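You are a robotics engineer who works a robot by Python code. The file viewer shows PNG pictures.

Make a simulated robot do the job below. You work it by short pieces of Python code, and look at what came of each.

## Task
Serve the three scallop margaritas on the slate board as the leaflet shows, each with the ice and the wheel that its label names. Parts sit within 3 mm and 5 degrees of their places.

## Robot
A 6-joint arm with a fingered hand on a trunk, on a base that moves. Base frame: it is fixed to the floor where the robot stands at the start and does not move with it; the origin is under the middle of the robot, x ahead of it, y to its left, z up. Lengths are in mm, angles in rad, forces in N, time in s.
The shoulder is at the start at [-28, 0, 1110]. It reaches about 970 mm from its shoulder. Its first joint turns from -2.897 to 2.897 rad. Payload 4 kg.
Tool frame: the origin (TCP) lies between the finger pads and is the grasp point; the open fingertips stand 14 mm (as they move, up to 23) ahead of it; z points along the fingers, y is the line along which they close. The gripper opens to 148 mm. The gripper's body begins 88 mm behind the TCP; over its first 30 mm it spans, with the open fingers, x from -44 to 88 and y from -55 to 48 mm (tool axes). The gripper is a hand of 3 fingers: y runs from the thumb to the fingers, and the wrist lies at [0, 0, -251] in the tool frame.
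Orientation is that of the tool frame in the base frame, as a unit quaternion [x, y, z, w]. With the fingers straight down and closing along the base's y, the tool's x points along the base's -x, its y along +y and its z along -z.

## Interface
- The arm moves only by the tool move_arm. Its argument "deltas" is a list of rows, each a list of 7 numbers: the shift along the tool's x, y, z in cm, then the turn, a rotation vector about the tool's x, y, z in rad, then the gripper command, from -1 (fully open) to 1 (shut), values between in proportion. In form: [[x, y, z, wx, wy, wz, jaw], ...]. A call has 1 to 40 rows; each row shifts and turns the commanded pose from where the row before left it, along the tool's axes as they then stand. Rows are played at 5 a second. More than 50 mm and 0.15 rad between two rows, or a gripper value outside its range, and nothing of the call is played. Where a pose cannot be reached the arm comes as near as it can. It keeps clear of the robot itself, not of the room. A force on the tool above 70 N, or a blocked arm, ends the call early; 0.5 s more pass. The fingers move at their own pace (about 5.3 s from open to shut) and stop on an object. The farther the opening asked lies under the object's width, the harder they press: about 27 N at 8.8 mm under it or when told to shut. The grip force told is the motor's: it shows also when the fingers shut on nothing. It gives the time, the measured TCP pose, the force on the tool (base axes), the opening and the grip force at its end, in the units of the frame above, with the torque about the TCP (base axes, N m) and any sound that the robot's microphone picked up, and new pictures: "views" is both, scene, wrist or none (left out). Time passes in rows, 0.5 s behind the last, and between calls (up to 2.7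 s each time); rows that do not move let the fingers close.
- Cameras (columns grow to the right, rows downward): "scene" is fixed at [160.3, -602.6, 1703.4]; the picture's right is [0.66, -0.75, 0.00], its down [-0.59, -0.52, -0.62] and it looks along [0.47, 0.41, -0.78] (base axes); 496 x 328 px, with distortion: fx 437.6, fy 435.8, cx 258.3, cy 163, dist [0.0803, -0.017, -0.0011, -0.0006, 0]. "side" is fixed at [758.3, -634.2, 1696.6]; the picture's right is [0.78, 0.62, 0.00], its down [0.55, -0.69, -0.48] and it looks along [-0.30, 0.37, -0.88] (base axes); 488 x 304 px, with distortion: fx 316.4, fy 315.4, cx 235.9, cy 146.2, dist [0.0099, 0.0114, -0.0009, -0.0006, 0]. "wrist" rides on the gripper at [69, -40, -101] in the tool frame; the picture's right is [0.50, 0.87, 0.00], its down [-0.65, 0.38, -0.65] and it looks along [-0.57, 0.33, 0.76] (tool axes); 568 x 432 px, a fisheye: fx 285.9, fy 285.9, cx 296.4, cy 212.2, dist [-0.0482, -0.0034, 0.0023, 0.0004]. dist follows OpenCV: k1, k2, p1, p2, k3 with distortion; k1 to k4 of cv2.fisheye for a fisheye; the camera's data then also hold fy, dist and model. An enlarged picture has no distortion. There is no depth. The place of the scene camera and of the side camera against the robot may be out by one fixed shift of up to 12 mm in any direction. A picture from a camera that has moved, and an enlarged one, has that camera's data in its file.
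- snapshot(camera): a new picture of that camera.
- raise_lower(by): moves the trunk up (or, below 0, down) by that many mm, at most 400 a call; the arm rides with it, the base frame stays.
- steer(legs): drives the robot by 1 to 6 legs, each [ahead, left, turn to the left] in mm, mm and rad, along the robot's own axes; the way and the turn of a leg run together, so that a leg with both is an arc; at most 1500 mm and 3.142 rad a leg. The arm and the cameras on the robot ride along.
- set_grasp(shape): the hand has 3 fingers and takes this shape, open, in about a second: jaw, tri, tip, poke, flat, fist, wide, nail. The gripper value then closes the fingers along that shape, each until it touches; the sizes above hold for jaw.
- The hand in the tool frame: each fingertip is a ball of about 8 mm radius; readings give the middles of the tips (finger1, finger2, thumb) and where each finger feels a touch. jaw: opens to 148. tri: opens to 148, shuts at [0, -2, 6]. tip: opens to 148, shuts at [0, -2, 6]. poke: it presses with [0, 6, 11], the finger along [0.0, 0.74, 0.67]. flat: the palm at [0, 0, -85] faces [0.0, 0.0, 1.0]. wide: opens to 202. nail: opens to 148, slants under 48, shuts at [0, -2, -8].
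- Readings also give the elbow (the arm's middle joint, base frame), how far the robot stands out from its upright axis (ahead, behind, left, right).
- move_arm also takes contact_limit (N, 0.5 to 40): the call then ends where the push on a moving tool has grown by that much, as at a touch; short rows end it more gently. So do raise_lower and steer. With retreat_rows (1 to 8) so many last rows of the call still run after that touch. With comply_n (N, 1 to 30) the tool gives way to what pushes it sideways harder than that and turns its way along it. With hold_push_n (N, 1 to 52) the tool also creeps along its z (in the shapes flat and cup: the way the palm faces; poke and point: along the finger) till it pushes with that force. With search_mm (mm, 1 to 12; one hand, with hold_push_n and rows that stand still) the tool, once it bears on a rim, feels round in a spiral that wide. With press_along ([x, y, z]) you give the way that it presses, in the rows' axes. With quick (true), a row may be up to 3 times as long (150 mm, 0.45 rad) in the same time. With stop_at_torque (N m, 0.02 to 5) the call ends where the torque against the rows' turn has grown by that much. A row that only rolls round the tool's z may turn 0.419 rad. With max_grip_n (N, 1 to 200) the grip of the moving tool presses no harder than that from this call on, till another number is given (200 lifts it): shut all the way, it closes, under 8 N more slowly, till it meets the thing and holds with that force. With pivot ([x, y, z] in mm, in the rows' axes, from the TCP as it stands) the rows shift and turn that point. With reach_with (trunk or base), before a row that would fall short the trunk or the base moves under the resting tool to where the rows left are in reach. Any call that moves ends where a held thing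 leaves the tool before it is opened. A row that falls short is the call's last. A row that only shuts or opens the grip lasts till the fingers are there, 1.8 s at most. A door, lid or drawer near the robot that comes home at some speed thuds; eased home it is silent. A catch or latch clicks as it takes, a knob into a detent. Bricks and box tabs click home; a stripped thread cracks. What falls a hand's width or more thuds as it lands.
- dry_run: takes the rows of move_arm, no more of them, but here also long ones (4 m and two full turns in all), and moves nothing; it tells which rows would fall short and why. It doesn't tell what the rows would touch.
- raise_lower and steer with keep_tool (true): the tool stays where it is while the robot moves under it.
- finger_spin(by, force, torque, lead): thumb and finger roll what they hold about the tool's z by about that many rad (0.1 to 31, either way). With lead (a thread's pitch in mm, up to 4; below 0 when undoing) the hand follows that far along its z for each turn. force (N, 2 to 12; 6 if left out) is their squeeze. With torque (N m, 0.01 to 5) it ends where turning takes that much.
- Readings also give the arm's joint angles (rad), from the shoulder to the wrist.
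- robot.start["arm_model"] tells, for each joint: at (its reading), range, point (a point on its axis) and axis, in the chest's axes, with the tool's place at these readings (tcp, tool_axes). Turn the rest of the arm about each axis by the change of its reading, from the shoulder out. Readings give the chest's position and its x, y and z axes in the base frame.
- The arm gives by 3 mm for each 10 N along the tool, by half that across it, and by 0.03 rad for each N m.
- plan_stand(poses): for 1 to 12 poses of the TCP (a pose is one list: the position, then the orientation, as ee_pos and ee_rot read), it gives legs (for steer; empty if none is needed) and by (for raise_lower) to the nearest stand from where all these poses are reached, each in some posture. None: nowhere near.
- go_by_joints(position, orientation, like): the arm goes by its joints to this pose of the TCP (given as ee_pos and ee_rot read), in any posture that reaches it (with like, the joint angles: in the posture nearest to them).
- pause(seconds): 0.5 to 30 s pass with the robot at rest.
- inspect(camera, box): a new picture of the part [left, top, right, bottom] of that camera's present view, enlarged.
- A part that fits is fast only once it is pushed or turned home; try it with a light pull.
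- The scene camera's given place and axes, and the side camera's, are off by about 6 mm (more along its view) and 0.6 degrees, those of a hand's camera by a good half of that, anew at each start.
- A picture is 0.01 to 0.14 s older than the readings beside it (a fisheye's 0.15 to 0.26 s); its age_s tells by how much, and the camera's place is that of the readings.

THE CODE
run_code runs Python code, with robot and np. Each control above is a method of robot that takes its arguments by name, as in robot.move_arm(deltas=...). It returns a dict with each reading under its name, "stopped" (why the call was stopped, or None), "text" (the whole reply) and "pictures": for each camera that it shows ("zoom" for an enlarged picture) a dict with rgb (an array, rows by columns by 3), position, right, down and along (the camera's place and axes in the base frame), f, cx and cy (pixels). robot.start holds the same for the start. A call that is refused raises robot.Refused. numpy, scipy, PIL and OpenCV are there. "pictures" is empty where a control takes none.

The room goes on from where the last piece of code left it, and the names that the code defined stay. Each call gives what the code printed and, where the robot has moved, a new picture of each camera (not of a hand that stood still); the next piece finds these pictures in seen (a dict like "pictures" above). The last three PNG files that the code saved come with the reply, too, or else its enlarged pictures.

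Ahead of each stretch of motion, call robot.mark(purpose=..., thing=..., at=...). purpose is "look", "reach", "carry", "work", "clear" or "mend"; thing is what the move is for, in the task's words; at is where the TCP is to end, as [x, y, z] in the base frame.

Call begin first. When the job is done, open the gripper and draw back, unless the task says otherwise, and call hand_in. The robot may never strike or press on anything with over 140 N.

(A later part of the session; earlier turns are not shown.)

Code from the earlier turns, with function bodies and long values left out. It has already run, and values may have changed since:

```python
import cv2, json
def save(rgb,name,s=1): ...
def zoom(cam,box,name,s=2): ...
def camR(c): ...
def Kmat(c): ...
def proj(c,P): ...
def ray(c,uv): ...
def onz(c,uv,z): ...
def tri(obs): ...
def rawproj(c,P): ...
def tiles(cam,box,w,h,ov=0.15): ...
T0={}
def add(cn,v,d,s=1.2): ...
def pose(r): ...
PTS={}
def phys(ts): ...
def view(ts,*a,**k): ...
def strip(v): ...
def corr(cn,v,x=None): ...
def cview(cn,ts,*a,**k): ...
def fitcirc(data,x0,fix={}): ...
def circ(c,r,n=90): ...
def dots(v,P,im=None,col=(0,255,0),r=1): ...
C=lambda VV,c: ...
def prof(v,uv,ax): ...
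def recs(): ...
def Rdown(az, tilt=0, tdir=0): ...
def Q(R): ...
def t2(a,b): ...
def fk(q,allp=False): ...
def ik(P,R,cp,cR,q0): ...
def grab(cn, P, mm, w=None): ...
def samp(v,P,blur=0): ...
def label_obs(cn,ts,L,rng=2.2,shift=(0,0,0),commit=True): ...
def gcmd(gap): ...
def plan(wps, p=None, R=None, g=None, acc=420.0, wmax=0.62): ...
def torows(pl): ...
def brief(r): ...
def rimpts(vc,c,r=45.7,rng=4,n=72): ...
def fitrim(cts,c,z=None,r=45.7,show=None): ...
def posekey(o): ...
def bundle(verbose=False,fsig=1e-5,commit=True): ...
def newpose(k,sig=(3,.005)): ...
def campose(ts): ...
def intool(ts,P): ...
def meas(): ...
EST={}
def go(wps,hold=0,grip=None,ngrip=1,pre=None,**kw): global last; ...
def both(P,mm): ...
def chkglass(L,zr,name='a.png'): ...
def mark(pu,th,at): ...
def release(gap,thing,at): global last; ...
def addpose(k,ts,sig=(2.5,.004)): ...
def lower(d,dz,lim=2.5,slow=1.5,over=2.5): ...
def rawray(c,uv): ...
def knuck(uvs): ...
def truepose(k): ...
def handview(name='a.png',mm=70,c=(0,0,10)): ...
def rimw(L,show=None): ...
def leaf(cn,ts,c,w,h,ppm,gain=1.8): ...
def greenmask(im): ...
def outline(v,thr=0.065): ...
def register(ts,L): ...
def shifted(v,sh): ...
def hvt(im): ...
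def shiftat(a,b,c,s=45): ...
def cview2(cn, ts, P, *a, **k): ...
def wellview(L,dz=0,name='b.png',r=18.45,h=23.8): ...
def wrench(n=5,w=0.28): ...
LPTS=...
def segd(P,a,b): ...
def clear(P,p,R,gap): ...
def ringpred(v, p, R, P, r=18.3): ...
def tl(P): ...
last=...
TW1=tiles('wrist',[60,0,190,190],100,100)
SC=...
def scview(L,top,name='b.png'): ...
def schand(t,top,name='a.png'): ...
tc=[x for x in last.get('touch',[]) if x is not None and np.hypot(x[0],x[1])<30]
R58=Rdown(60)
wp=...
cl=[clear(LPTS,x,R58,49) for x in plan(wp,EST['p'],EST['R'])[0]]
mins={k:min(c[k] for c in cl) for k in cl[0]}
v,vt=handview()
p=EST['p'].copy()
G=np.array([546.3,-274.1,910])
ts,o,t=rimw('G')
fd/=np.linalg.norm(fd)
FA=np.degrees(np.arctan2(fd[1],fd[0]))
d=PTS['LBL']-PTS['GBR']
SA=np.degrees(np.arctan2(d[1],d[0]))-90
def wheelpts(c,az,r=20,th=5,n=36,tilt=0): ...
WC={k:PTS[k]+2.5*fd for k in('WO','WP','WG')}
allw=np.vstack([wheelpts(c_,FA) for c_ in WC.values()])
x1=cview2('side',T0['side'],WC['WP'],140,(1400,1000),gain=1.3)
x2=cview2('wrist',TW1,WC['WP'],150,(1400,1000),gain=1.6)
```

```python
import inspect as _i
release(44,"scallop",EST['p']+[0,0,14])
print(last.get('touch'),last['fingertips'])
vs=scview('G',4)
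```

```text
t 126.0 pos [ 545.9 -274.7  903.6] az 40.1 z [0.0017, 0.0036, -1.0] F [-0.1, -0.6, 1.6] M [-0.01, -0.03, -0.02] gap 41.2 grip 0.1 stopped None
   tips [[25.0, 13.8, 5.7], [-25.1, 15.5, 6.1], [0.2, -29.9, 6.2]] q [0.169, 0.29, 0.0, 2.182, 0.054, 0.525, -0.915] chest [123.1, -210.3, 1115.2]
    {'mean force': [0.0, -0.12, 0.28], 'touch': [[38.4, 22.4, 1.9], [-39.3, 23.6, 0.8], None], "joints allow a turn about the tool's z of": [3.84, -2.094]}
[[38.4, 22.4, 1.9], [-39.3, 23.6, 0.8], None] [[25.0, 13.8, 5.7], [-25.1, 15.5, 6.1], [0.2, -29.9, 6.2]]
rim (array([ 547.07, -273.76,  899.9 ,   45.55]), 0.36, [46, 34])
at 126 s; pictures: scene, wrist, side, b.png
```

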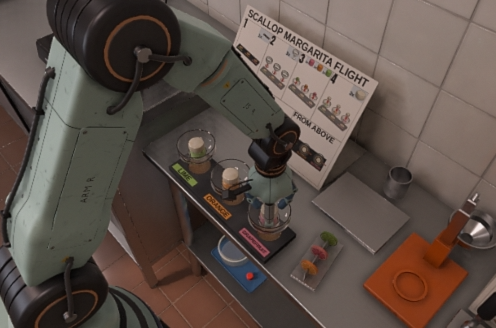

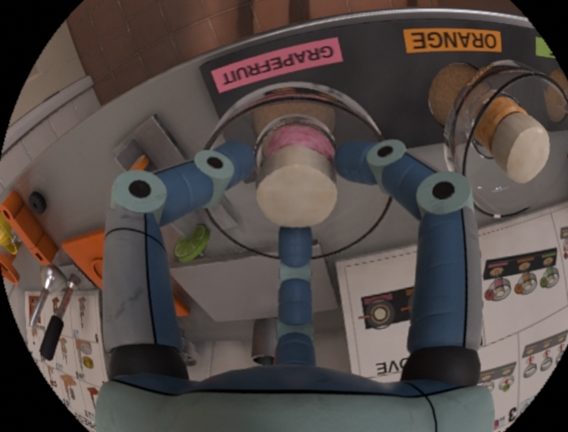

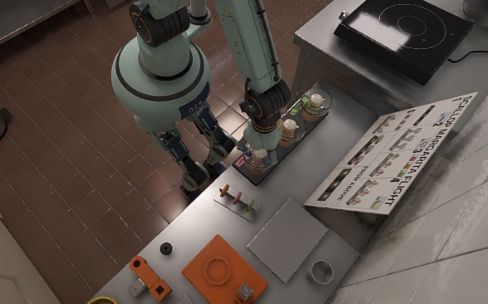

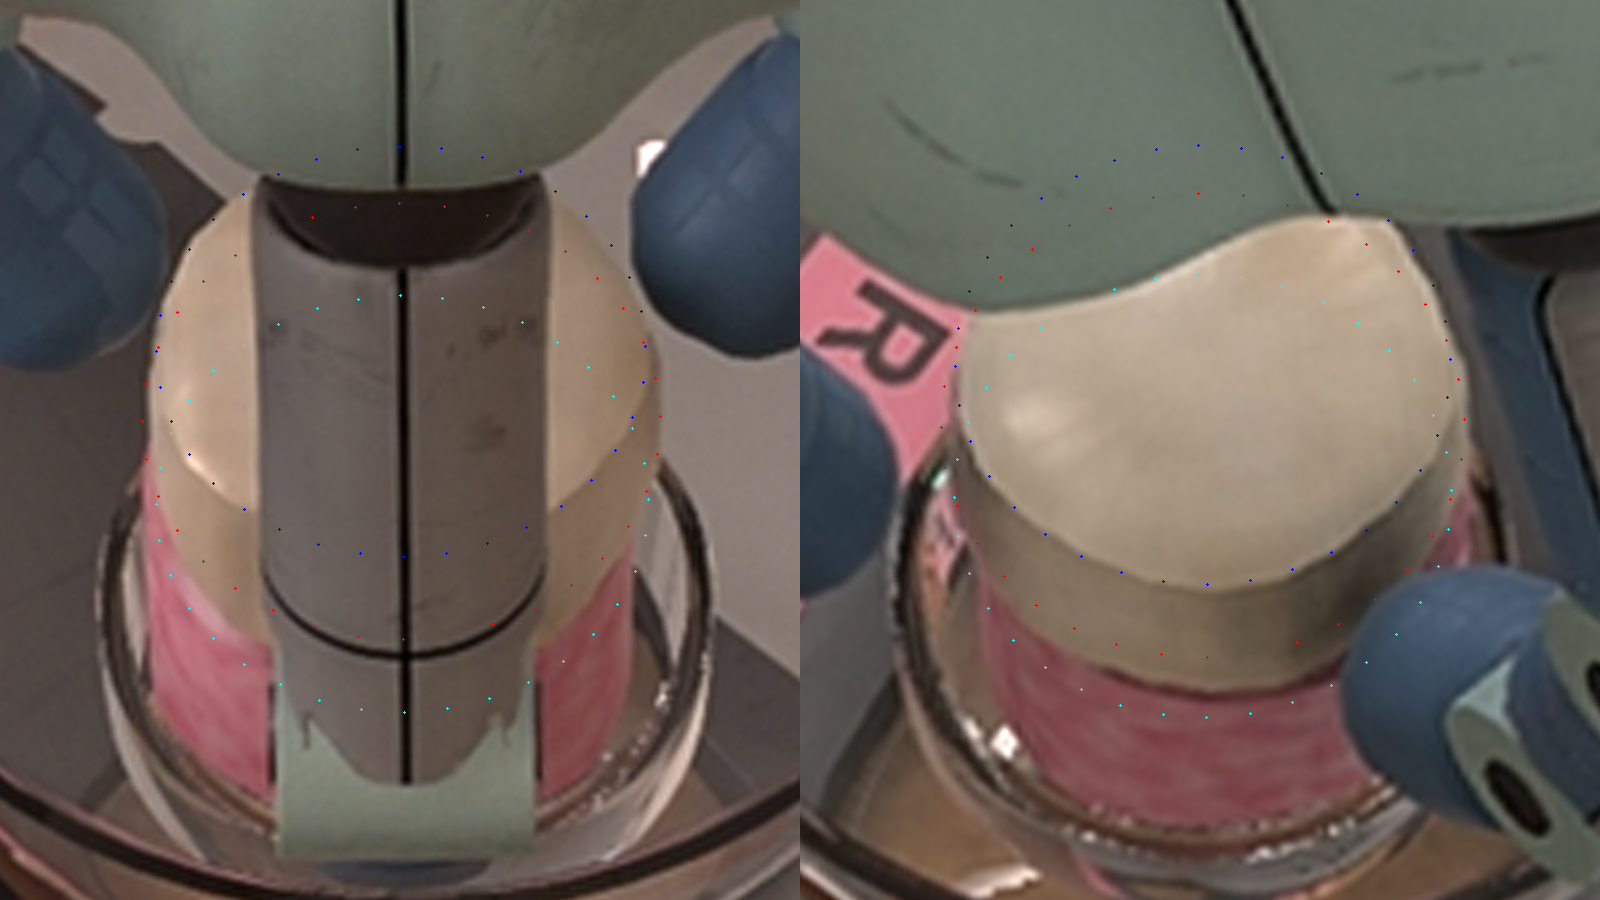

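```python
AO=np.array([-1,-0.4,0.9])
def wgrip(k): return WC[k]+fd*3.6+[0,0,17]+AO
pg=wgrip('WO');print(pg)
mark("reach","orange wheel",pg)
p=EST['p'].copy()
go([dict(p=p+[0,0,12],v=45,b=0),dict(p=p+[0,0,32],v=120,b=10),dict(p=[pg[0],pg[1],932],R=Rdown(FA),g=gcmd(23),v=180,b=22),dict(p=pg+[0,0,24],v=90)],hold=1)
```

```text
[ 528.16 -405.07  858.06]
t 128.7 pos [ 526.6 -404.7  881.4] az 6.65 z [-0.0083, -0.0033, -1.0] F [0.5, -0.5, -0.9] M [-0.02, -0.01, -0.01] gap 22.3 grip 0.0 stopped None
   tips [[15.3, 8.3, 4.9], [-16.1, 9.3, 4.6], [-0.2, -18.6, 5.1]] q [0.485, 0.396, 0.0, 2.103, 0.126, 0.518, -0.707] chest [123.1, -210.3, 1115.2]
    {"joints allow a turn about the tool's z of": [3.665, -2.269]}
   rows 13 err [-1.18  0.91 -0.92] [-0.19  0.37 -0.05]
at 129 s; pictures: scene, wrist, side
```

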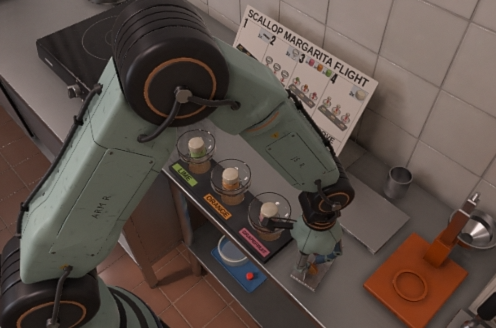

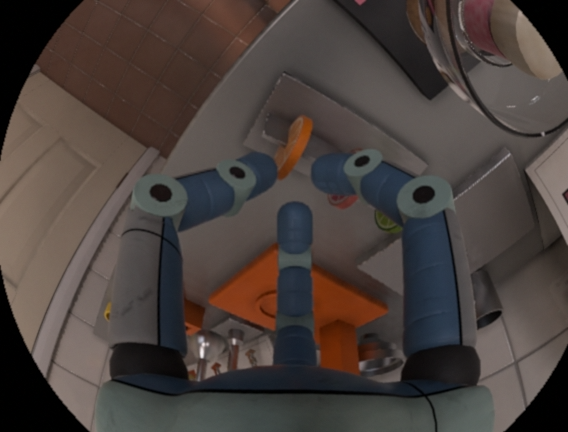

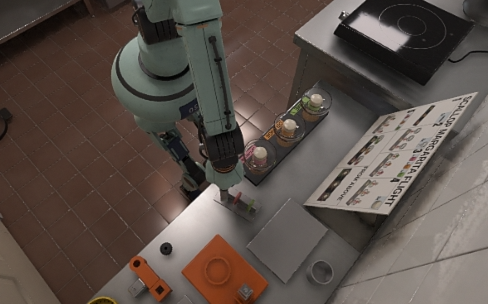

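```python
def tipsw():
    p,R=EST['p'],EST['R'];return p-AO+np.array(last['fingertips'])@R.T
def wlook(c,az,mm=75,up=8,name='a.png',extra=None):
    c=np.array(c,float)
    cts=both(c+[0,0,up],mm+20)+[('wrist',[zoom('wrist',[225,95,365,235],None)])]
    vs=[cview2(cn,t_,c+[0,0,up],mm,(640,760),gain=1.7) for cn,t_ in cts]
    ims=[]
    for v_ in vs:
        im=dots(v_,wheelpts(c,az));im=dots(v_,tipsw(),im,col=(255,255,0),r=3)
        if extra is not None: im=dots(v_,extra,im,col=(0,255,255))
        ims.append(im)
    save(np.hstack(ims),name);return cts,vs
cts,vs=wlook(WC['WO'],FA,mm=90,up=15)
print(intool(cts[2][1],WC['WO']))
```

```text
[-1.14 -1.73 40.74]
at 129 s; pictures: a.png
```

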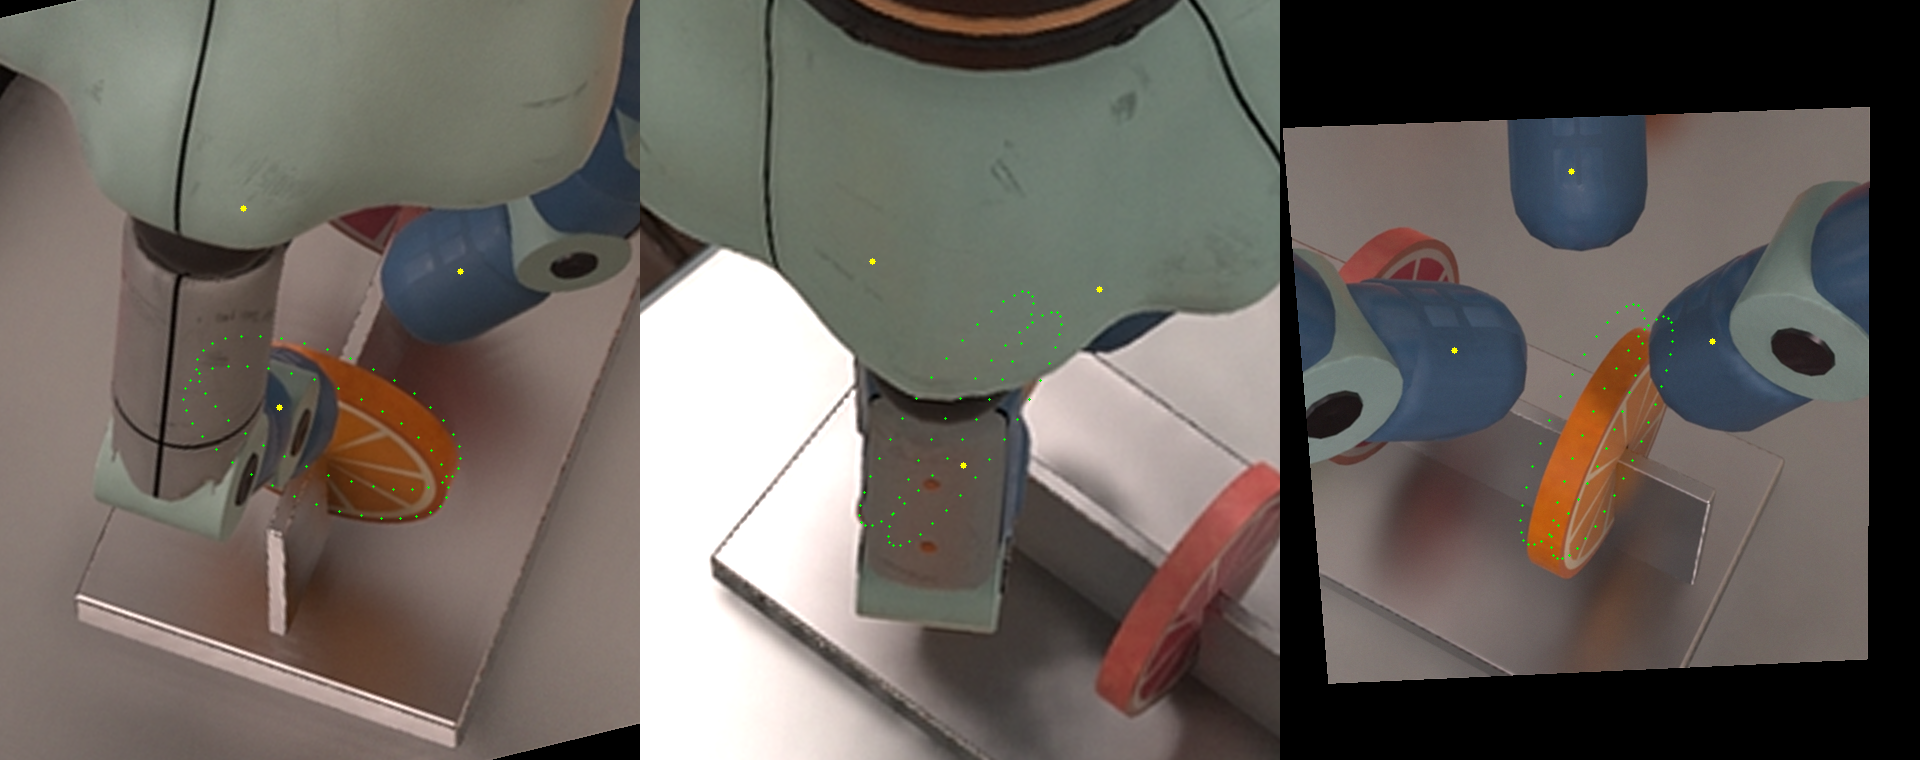

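```python
v,vt=handview(None,mm=70,c=(0,-3,30))
def wt(c,az=90,tilt=0): return wheelpts(np.array(c,float)*[1,-1,-1],az,tilt=tilt)
im=dots(vt,wt([0,-3.6,41]));im=dots(vt,np.array(last['fingertips'])*[1,-1,-1],im,col=(255,255,0),r=3)
vs_=cview2('scene',cts[0][1],WC['WO']+[0,0,8],60,(900,900),gain=1.8)
save(np.hstack([im,dots(vs_,wheelpts(WC['WO'],FA))]),'a.png')
print(EST['p'],tl(WC['WO']+AO), campose(cts[2][1]))
```

```text
[ 527.75 -404.75  881.74] [[ -0.33   3.13 -40.69]] (array([ 527.37, -403.62,  880.89]), array([[-0.12,  0.99, -0.  ],
       [ 0.99,  0.12, -0.  ],
       [-0.  , -0.01, -1.  ]]))
at 129 s; pictures: a.png
```

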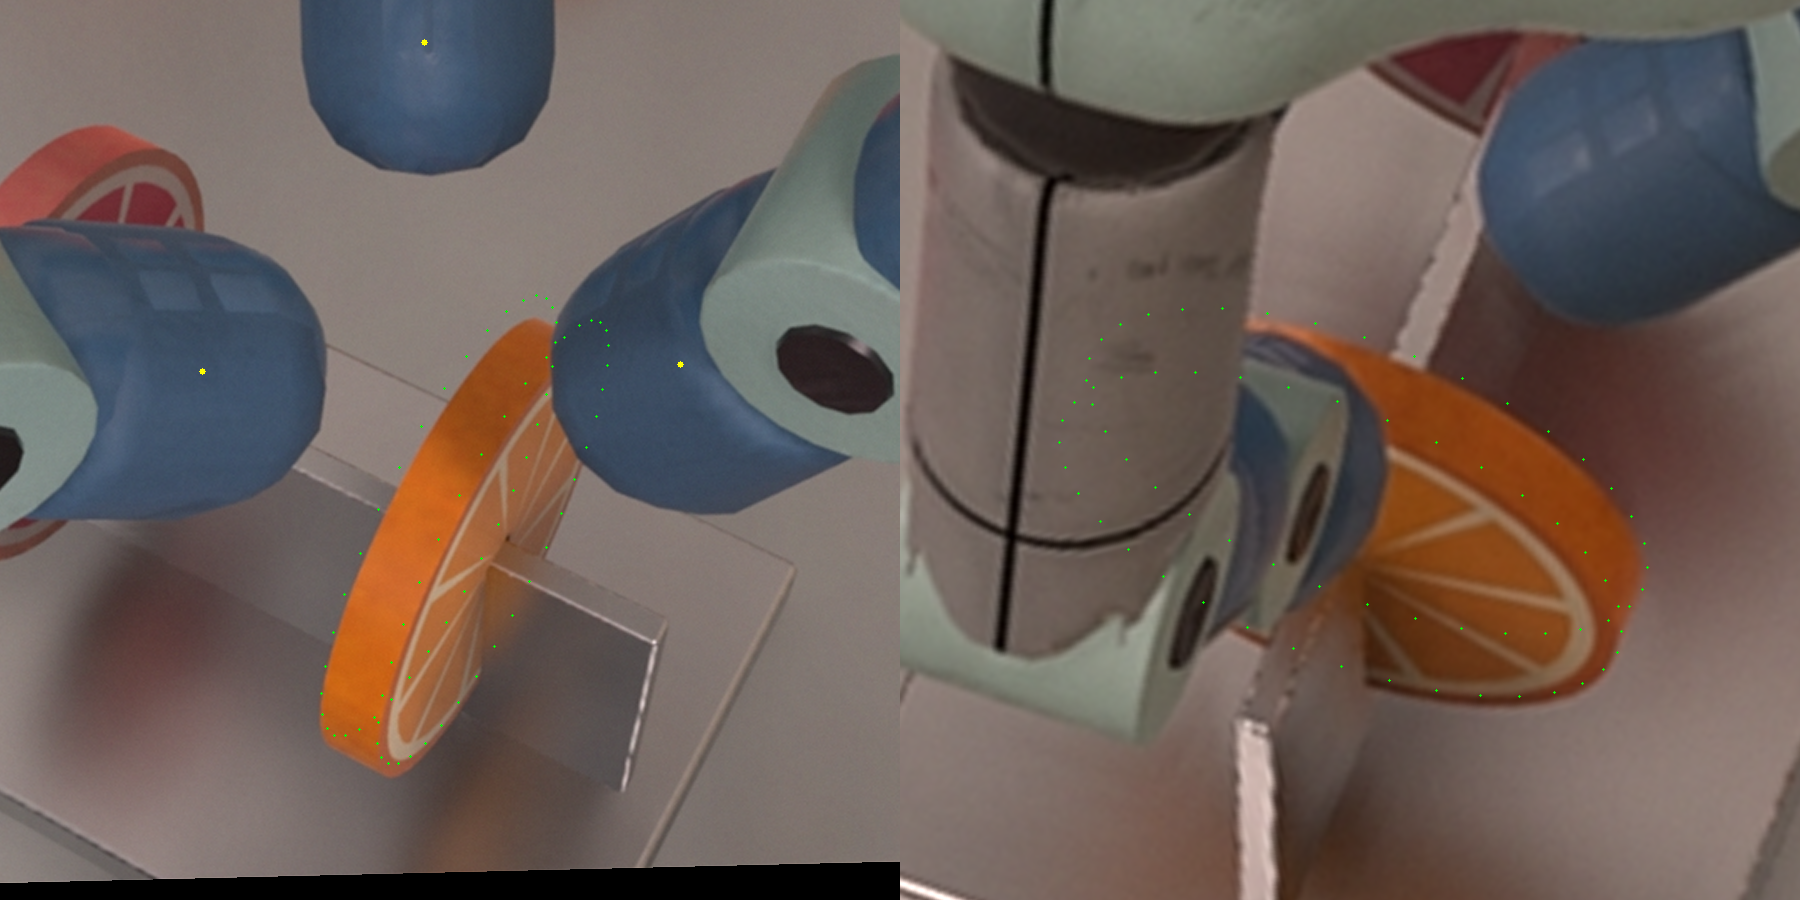

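```python
from scipy.optimize import least_squares
from scipy.spatial import ConvexHull
from scipy.ndimage import map_coordinates, gaussian_filter
def wscore(rgb,k):
    a=rgb.astype(float);R_,G_,B_=a[...,0],a[...,1],a[...,2];s=R_+G_+B_+20
    return {'WO':(R_-B_)/s,'WP':(R_-G_)/s,'WG':(G_-B_)/s}[k]
def wsil(v,x,r,th,n=180):
    uv=proj(v,wheelpts(x[:3],x[3],r,th,n,x[4]));return uv[ConvexHull(uv).vertices]
def sdist(poly,q):
    e=np.roll(poly,-1,0)-poly;nn=np.c_[e[:,1],-e[:,0]];nn/=np.linalg.norm(nn,axis=1)[:,None]+1e-12
    return ((q[:,None,:]-poly[None])*nn[None]).sum(2).max(1)
THR={'WO':.28,'WP':.16,'WG':.14}
def wedges(v,x,k,r,th,rg):
    poly=wsil(v,x,r,th);pl=np.vstack([poly,poly[:1]]);s=np.r_[0,np.cumsum(np.linalg.norm(np.diff(pl,axis=0),axis=1))]
    ss=np.linspace(0,s[-1],110,endpoint=False);f=lambda t:np.c_[np.interp(t%s[-1],s,pl[:,0]),np.interp(t%s[-1],s,pl[:,1])]
    q=f(ss);t=f(ss+2)-f(ss-2);nn=np.c_[t[:,1],-t[:,0]];nn/=np.linalg.norm(nn,axis=1)[:,None]
    ppm=v['f']/np.linalg.norm(x[:3]-v['position']);a=gaussian_filter(v['rgb'].astype(float),(1.2,1.2,0));out=[]
    d=np.arange(-(rg+1)*ppm,(rg+1)*ppm,.5);m=int(0.7*ppm*2)
    for q_,n_ in zip(q,nn):
        P=q_+d[:,None]*n_;c=np.stack([map_coordinates(a[...,i],[P[:,1],P[:,0]],order=1) for i in range(3)],-1)
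        if (c.sum(1)<6).any(): continue
        sc=wscore(c,k);ii=np.where(sc>THR[k])[0]
        if len(ii)<m or ii[-1]>=len(d)-m-1 or ii[-1]<m: continue
        i=ii[-1];ci,co=c[i-m],c[i+m]
        if co[2]>co[0]*1.02 or co[1]>co[0]*1.0+2 : continue   # the hand
        if wscore(ci,k)<THR[k]: continue
        w=(c[i-m:i+m+1]-co)@(ci-co)/((ci-co)@(ci-co));j=np.where(w>.5)[0][-1];j=min(j,len(w)-2)
        out.append(q_+n_*(d[i-m+j]+.5*(w[j]-.5)/(w[j]-w[j+1]+1e-9)))
    return np.array(out).reshape(-1,2),ppm
WR,WT=20.,5.
def fitwheel(vs,c,az,k,tilt=0,free=(0,1,2,3,4),r=None,th=None,show=None,prior=None,rgs=(3.5,1.5,.8)):
    x=np.r_[c,az,tilt,r or WR,th or WT].astype(float);free=list(free);x0=x.copy()
    for rg in rgs:
        D=[(v,)+wedges(v,x,k,x[5],x[6],rg) for v in vs]
        def res(y):
            z=x.copy();z[free]=y;o=[sdist(wsil(v,z,z[5],z[6],120),q)/pp for v,q,pp in D if len(q)]
            if prior is not None: o.append(0.1*(z[:5]-x0[:5])/np.array(prior,float))
            return np.concatenate(o)
        o=least_squares(res,x[free],loss='cauchy',f_scale=.15 if rg<3 else .5,diff_step=None,x_scale=1.);x[free]=o.x
    if show:
        ims=[]
        for v,q,pp in D:
            im=dots(v,wheelpts(x[:3],x[3],x[5],x[6],48,x[4]))
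            for u in q: cv2.circle(im,(int(round(u[0])),int(round(u[1]))),1,(0,0,255),-1)
            ims.append(im)
        save(np.hstack(ims),show)
    return x,round(float(np.median(np.abs(o.fun))),3),[len(d[1]) for d in D]
print(fitwheel([vt],[1,3.6,-40.7],90,'WO',free=(0,1,3,4,5,6),show='a.png'))
print(fitwheel([vs_],WC['WO'],FA,'WO',free=(0,1,3,5,6),show='b.png'))
t_=grab('side',WC['WP'],60);v2=cview2('side',t_,WC['WP'],60,(900,900),gain=1.3)
print(fitwheel([v2],WC['WP'],FA,'WP',free=(0,1,3,5,6),show='c.png'))
t_=grab('side',WC['WG'],60);v2=cview2('side',t_,WC['WG'],60,(900,900),gain=1.3)
print(fitwheel([v2],WC['WG'],FA,'WG',free=(0,1,3,5,6)))
```

```text
(array([  1.68,   3.01, -40.7 ,  89.91,   0.59,  19.35,   2.73]), 0.016, [72])
(array([ 524.44, -404.72,  840.16,    8.06,    0.  ,   20.24,    5.45]), 0.023, [50])
(array([ 566.1 , -400.47,  840.11,    6.47,    0.  ,   19.86,    3.96]), 0.044, [83])
(array([ 607.11, -395.5 ,  840.38,    6.39,    0.  ,   19.61,    2.88]), 0.044, [77])
at 129 s; pictures: a.png, b.png, c.png
```

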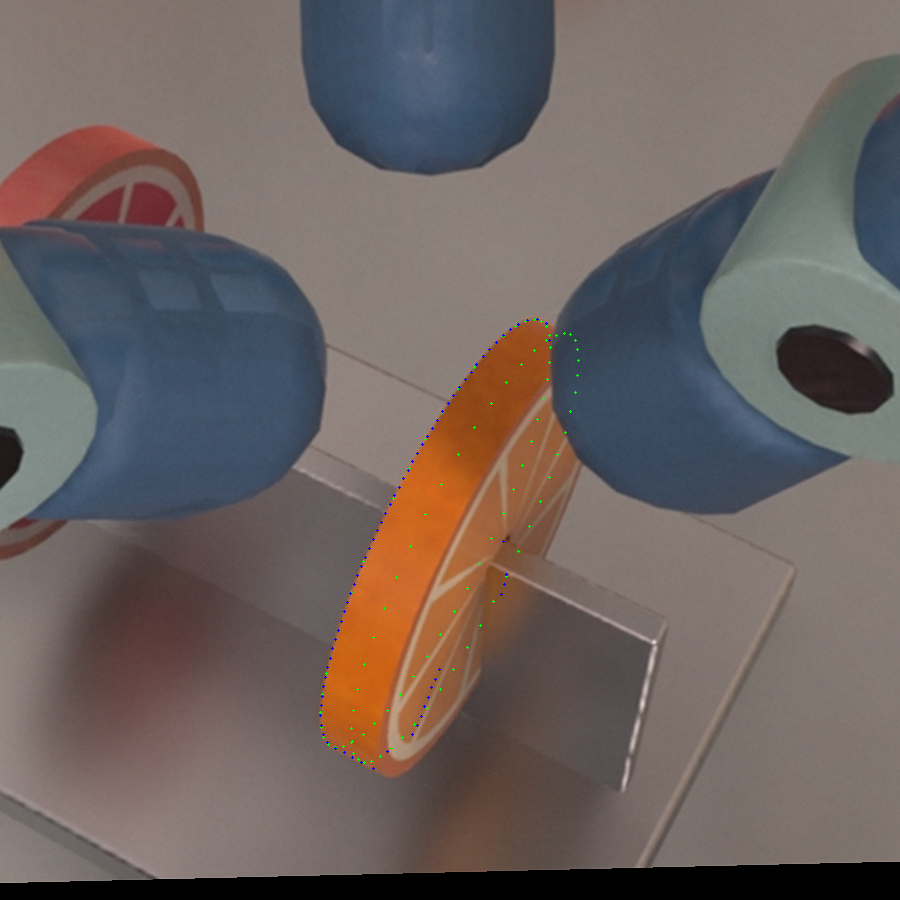

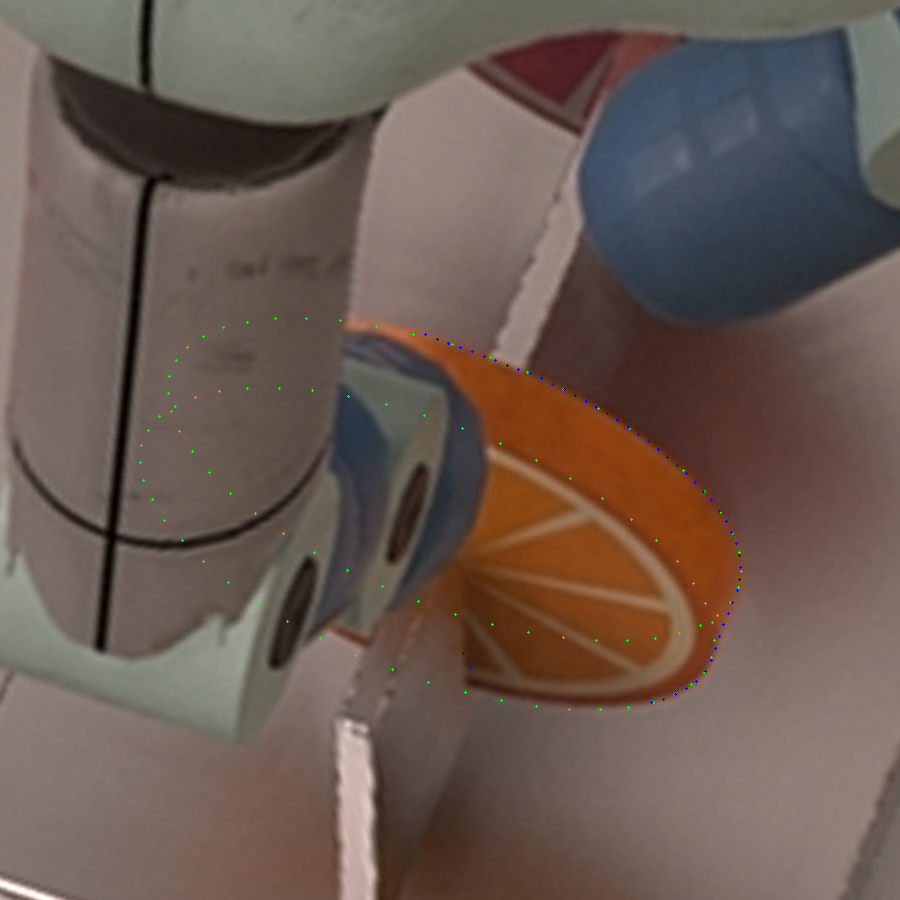

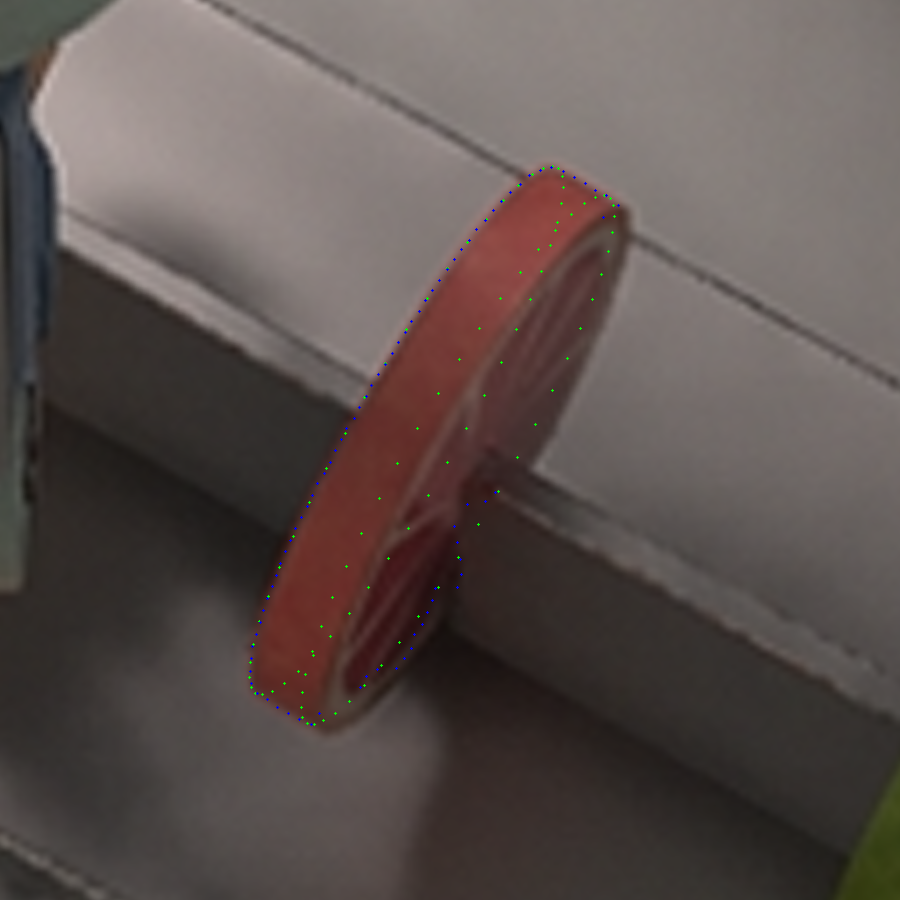

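```python
wedges0=wedges
def wedges(v,x,k,r,th,rg):
    if rg>1: return wedges0(v,x,k,r,th,rg)
    poly=wsil(v,x,r,th);pl=np.vstack([poly,poly[:1]]);s=np.r_[0,np.cumsum(np.linalg.norm(np.diff(pl,axis=0),axis=1))]
    ss=np.linspace(0,s[-1],110,endpoint=False);f=lambda t:np.c_[np.interp(t%s[-1],s,pl[:,0]),np.interp(t%s[-1],s,pl[:,1])]
    q=f(ss);t=f(ss+2)-f(ss-2);nn=np.c_[t[:,1],-t[:,0]];nn/=np.linalg.norm(nn,axis=1)[:,None]
    ppm=v['f']/np.linalg.norm(x[:3]-v['position']);a=gaussian_filter(v['rgb'].astype(float),(1.5,1.5,0));out=[]
    d=np.arange(-(rg+.5)*ppm,(rg+.5)*ppm,.5);m=int(ppm)
    for q_,n_ in zip(q,nn):
        P=q_+d[:,None]*n_;c=np.stack([map_coordinates(a[...,i],[P[:,1],P[:,0]],order=1) for i in range(3)],-1)
        if (c.sum(1)<6).any() or (c[:,2]>c[:,0]*1.08).any() or c[-1,1]>c[-1,0]+2: continue
        g=np.linalg.norm(np.gradient(gaussian_filter(c,(1.5,0)),axis=0),axis=1)
        pk=[i for i in range(m,len(d)-m) if g[i]>=g[i-1] and g[i]>g[i+1] and g[i]>max(1.0,.45*g.max())]
        if pk: out.append(q_+n_*d[pk[-1]])
    return np.array(out).reshape(-1,2),ppm
RG=(3.5,1.5,.9,.6,.4)
o=fitwheel([vt],[1,3.6,-40.7],90,'WO',free=(0,1,3));print(o)
print(fitwheel([vt],o[0][:3],o[0][3],'WO',free=(0,1,3,4,5,6),show='a.png',rgs=(.9,.6,.4)))
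o=fitwheel([vs_],WC['WO'],FA,'WO',free=(0,1));print(o)
print(fitwheel([vs_],o[0][:3],FA,'WO',free=(0,1,3,5,6),show='b.png',rgs=(.9,.6,.4)))
for k in('WG','WP'):
    t_=grab('side',WC[k],60);v2=cview2('side',t_,WC[k],60,(900,900),gain=1.3)
    o=fitwheel([v2],WC[k],FA,k,free=(0,1),rgs=(.99,.9));print(o)
    print(fitwheel([v2],o[0][:3],FA,k,free=(0,1,3,5,6),show='c.png',rgs=(.9,.6,.4)))
```

```text
(array([  1.1 ,   4.56, -40.7 ,  88.89,   0.  ,  20.  ,   5.  ]), 0.038, [78])
(array([  1.7 ,   4.26, -40.7 ,  89.85,   0.54,  19.43,   5.14]), 0.005, [83])
(array([ 524.83, -405.09,  840.16,    6.7 ,    0.  ,   20.  ,    5.  ]), 0.076, [73])
(array([ 524.83, -405.49,  840.16,    6.98,    0.  ,   19.46,    5.53]), 0.029, [70])
(array([ 608.31, -395.75,  840.38,    6.7 ,    0.  ,   20.  ,    5.  ]), 0.076, [94])
(array([ 608.38, -395.72,  840.38,    6.32,    0.  ,   19.97,    5.22]), 0.051, [93])
(array([ 566.71, -400.45,  840.11,    6.7 ,    0.  ,   20.  ,    5.  ]), 0.107, [99])
(array([ 566.76, -400.41,  840.11,    6.54,    0.  ,   19.86,    5.29]), 0.044, [98])
at 129 s; pictures: a.png, b.png, c.png
```

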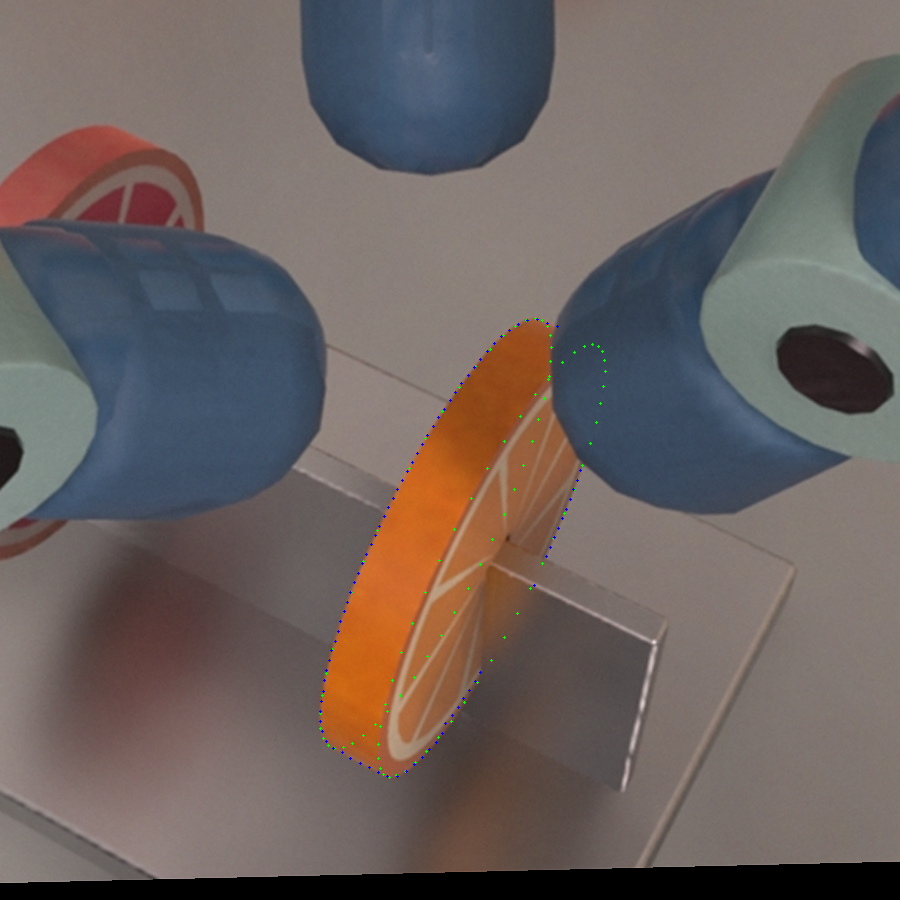

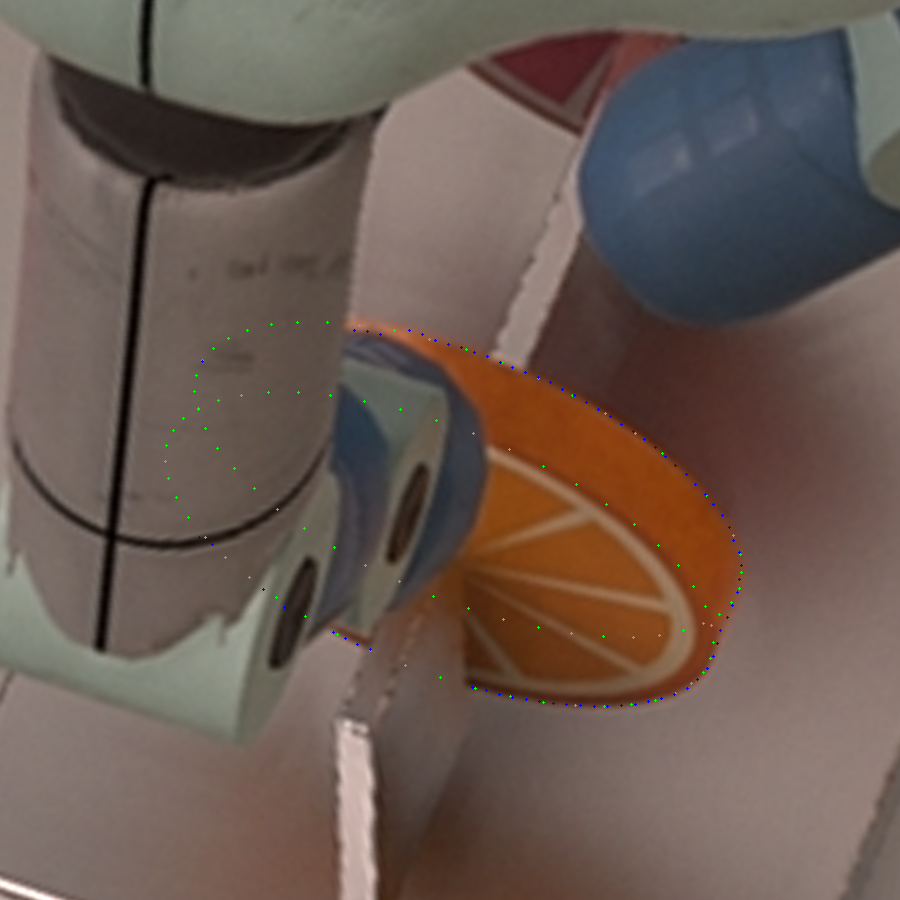

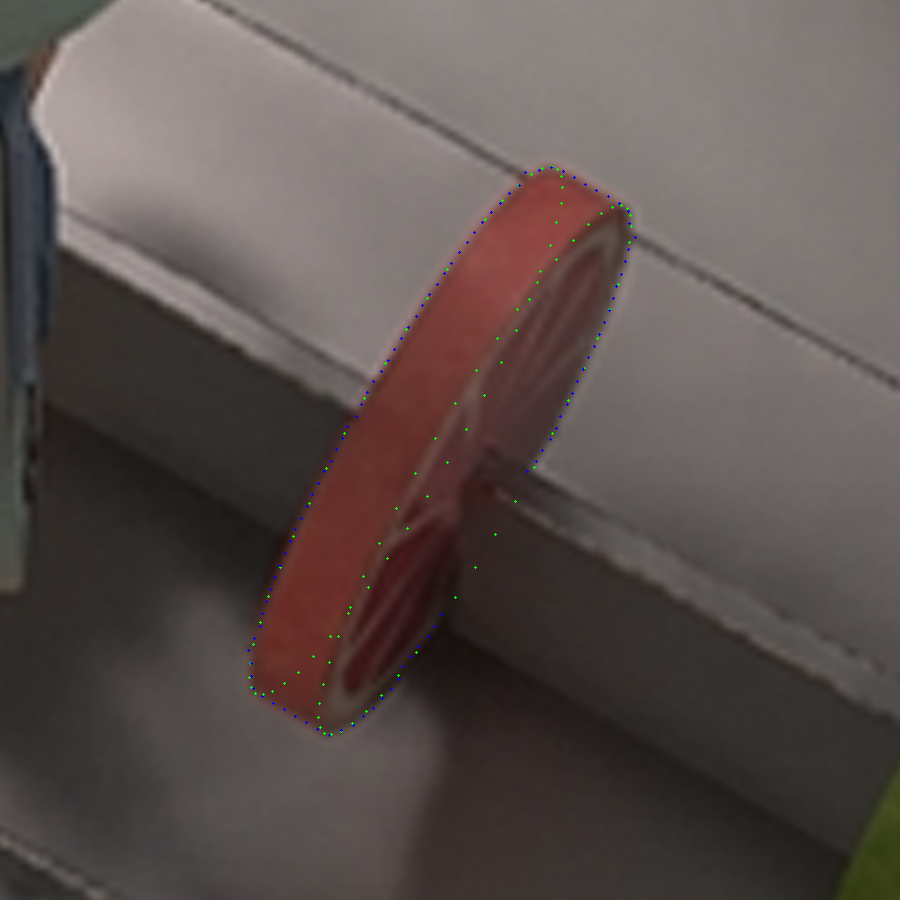

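```python
def wv(vt,p=None,R=None):
    # a tool-frame wrist view placed in bundle coordinates by the tracked pose
    p=EST['p']-AO if p is None else p;R=EST['R'] if R is None else R
    F=R@np.diag([1,-1,-1.]);o=dict(vt);o['position']=p+F@vt['position']
    for k in('right','down','along'): o[k]=F@vt[k]
    return o
for k,nm in(('WG','a.png'),):
    vv=[cview2(cn,t_,WC[k],60,(900,900),gain=1.5) for cn,t_ in both(WC[k],60)]
    o=fitwheel(vv,WC[k],FA,k,free=(0,1,2),rgs=(.99,.9));print(o)
    print(fitwheel(vv,o[0][:3],FA,k,free=(0,1,2,3,4,5,6),show=nm,rgs=(.9,.6,.4)))
vv=[vs_,wv(vt)]
for z in (840.2,838.5,837):
    o_,d_=vv[1]['position'],None
    c0=EST['p']-AO+EST['R']@np.array([1.7,-4.26,40.7]);c0=o_+(c0-o_)*(z-o_[2])/(c0[2]-o_[2])
    o=fitwheel([vs_],[524.83,-405.3,z]+(840.16-z)*np.array([.42,.23,0]),FA,'WO',free=(0,1),r=19.43*(z-o_[2])/(840.16-o_[2]),th=5.2,rgs=(.9,.6,.4),show='b.png')
    print(z,c0,o)
ps=np.array([campose(robot.snapshot(camera='wrist')['pictures']['wrist'])[0] for i in range(3)]);print(ps)
```

```text
(array([ 608.51, -396.11,  841.62,    6.7 ,    0.  ,   20.  ,    5.  ]), 0.101, [15, 100])
(array([ 608.54, -396.  ,  841.36,    6.33,   -0.2 ,   19.94,    5.11]), 0.05, [10, 95])
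840.2 [ 524.21 -403.18  840.2 ] (array([ 524.91, -405.63,  840.2 ,    6.7 ,    0.  ,   19.42,    5.2 ]), 0.126, [70])
838.5 [ 524.71 -403.92  838.5 ] (array([ 525.59, -405.05,  838.5 ,    6.7 ,    0.  ,   19.66,    5.2 ]), 0.068, [71])
837 [ 525.16 -404.58  837.  ] (array([ 526.23, -404.53,  837.  ,    6.7 ,    0.  ,   19.86,    5.2 ]), 0.039, [67])
[[ 527.37 -403.62  880.89]
 [ 527.37 -403.62  880.89]
 [ 527.37 -403.62  880.89]]
at 129 s; pictures: a.png, b.png
```

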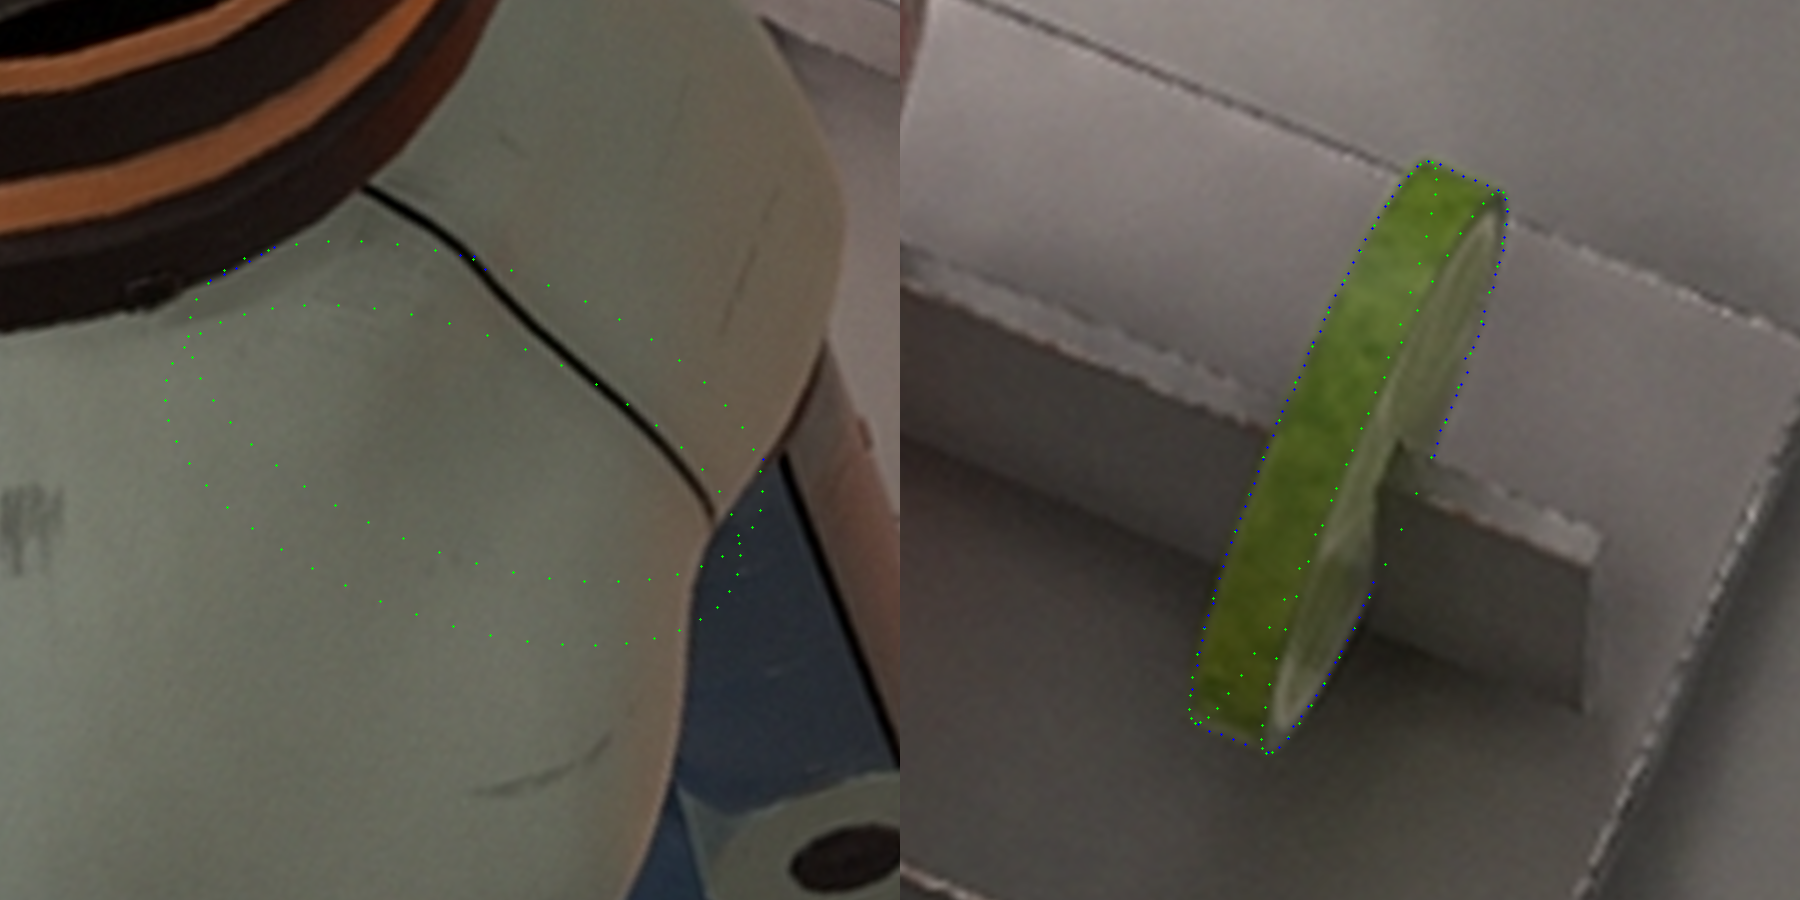

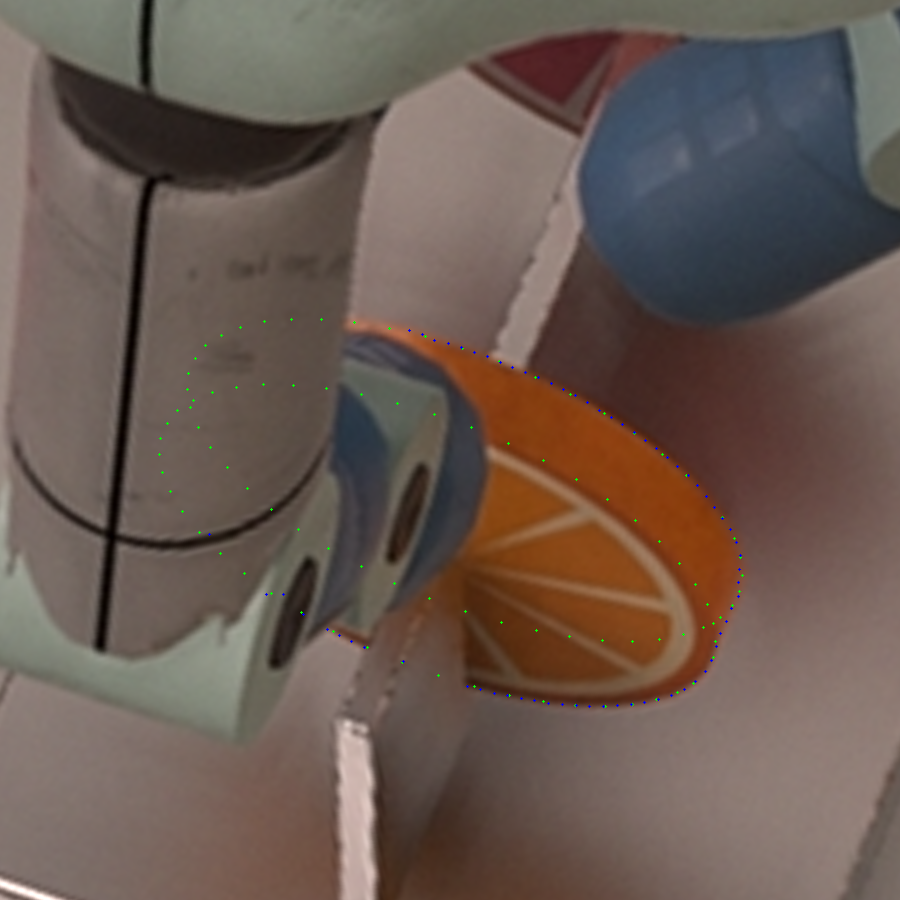

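```python
Pc,e=tri([(vs[0],(455,735)),(vs[1],(712-640,560))]);print(Pc,e)
cv_=[cview2(cn,t_,Pc,24,(600,600),gain=1.5) for cn,t_ in both(Pc,30)]
v3,vt3=handview(None,mm=36,c=tl(Pc+AO)[0]*[1,-1,-1])
save(np.hstack([dots(cv_[0],Pc[None]),dots(cv_[1],Pc[None]),dots(wv(vt3),Pc[None])[150:750,150:750]]),'a.png')
```

```text
[ 505.86 -436.63  805.08] [0.08038685496388251, 0.08038685496394501]
at 129 s; pictures: a.png
```

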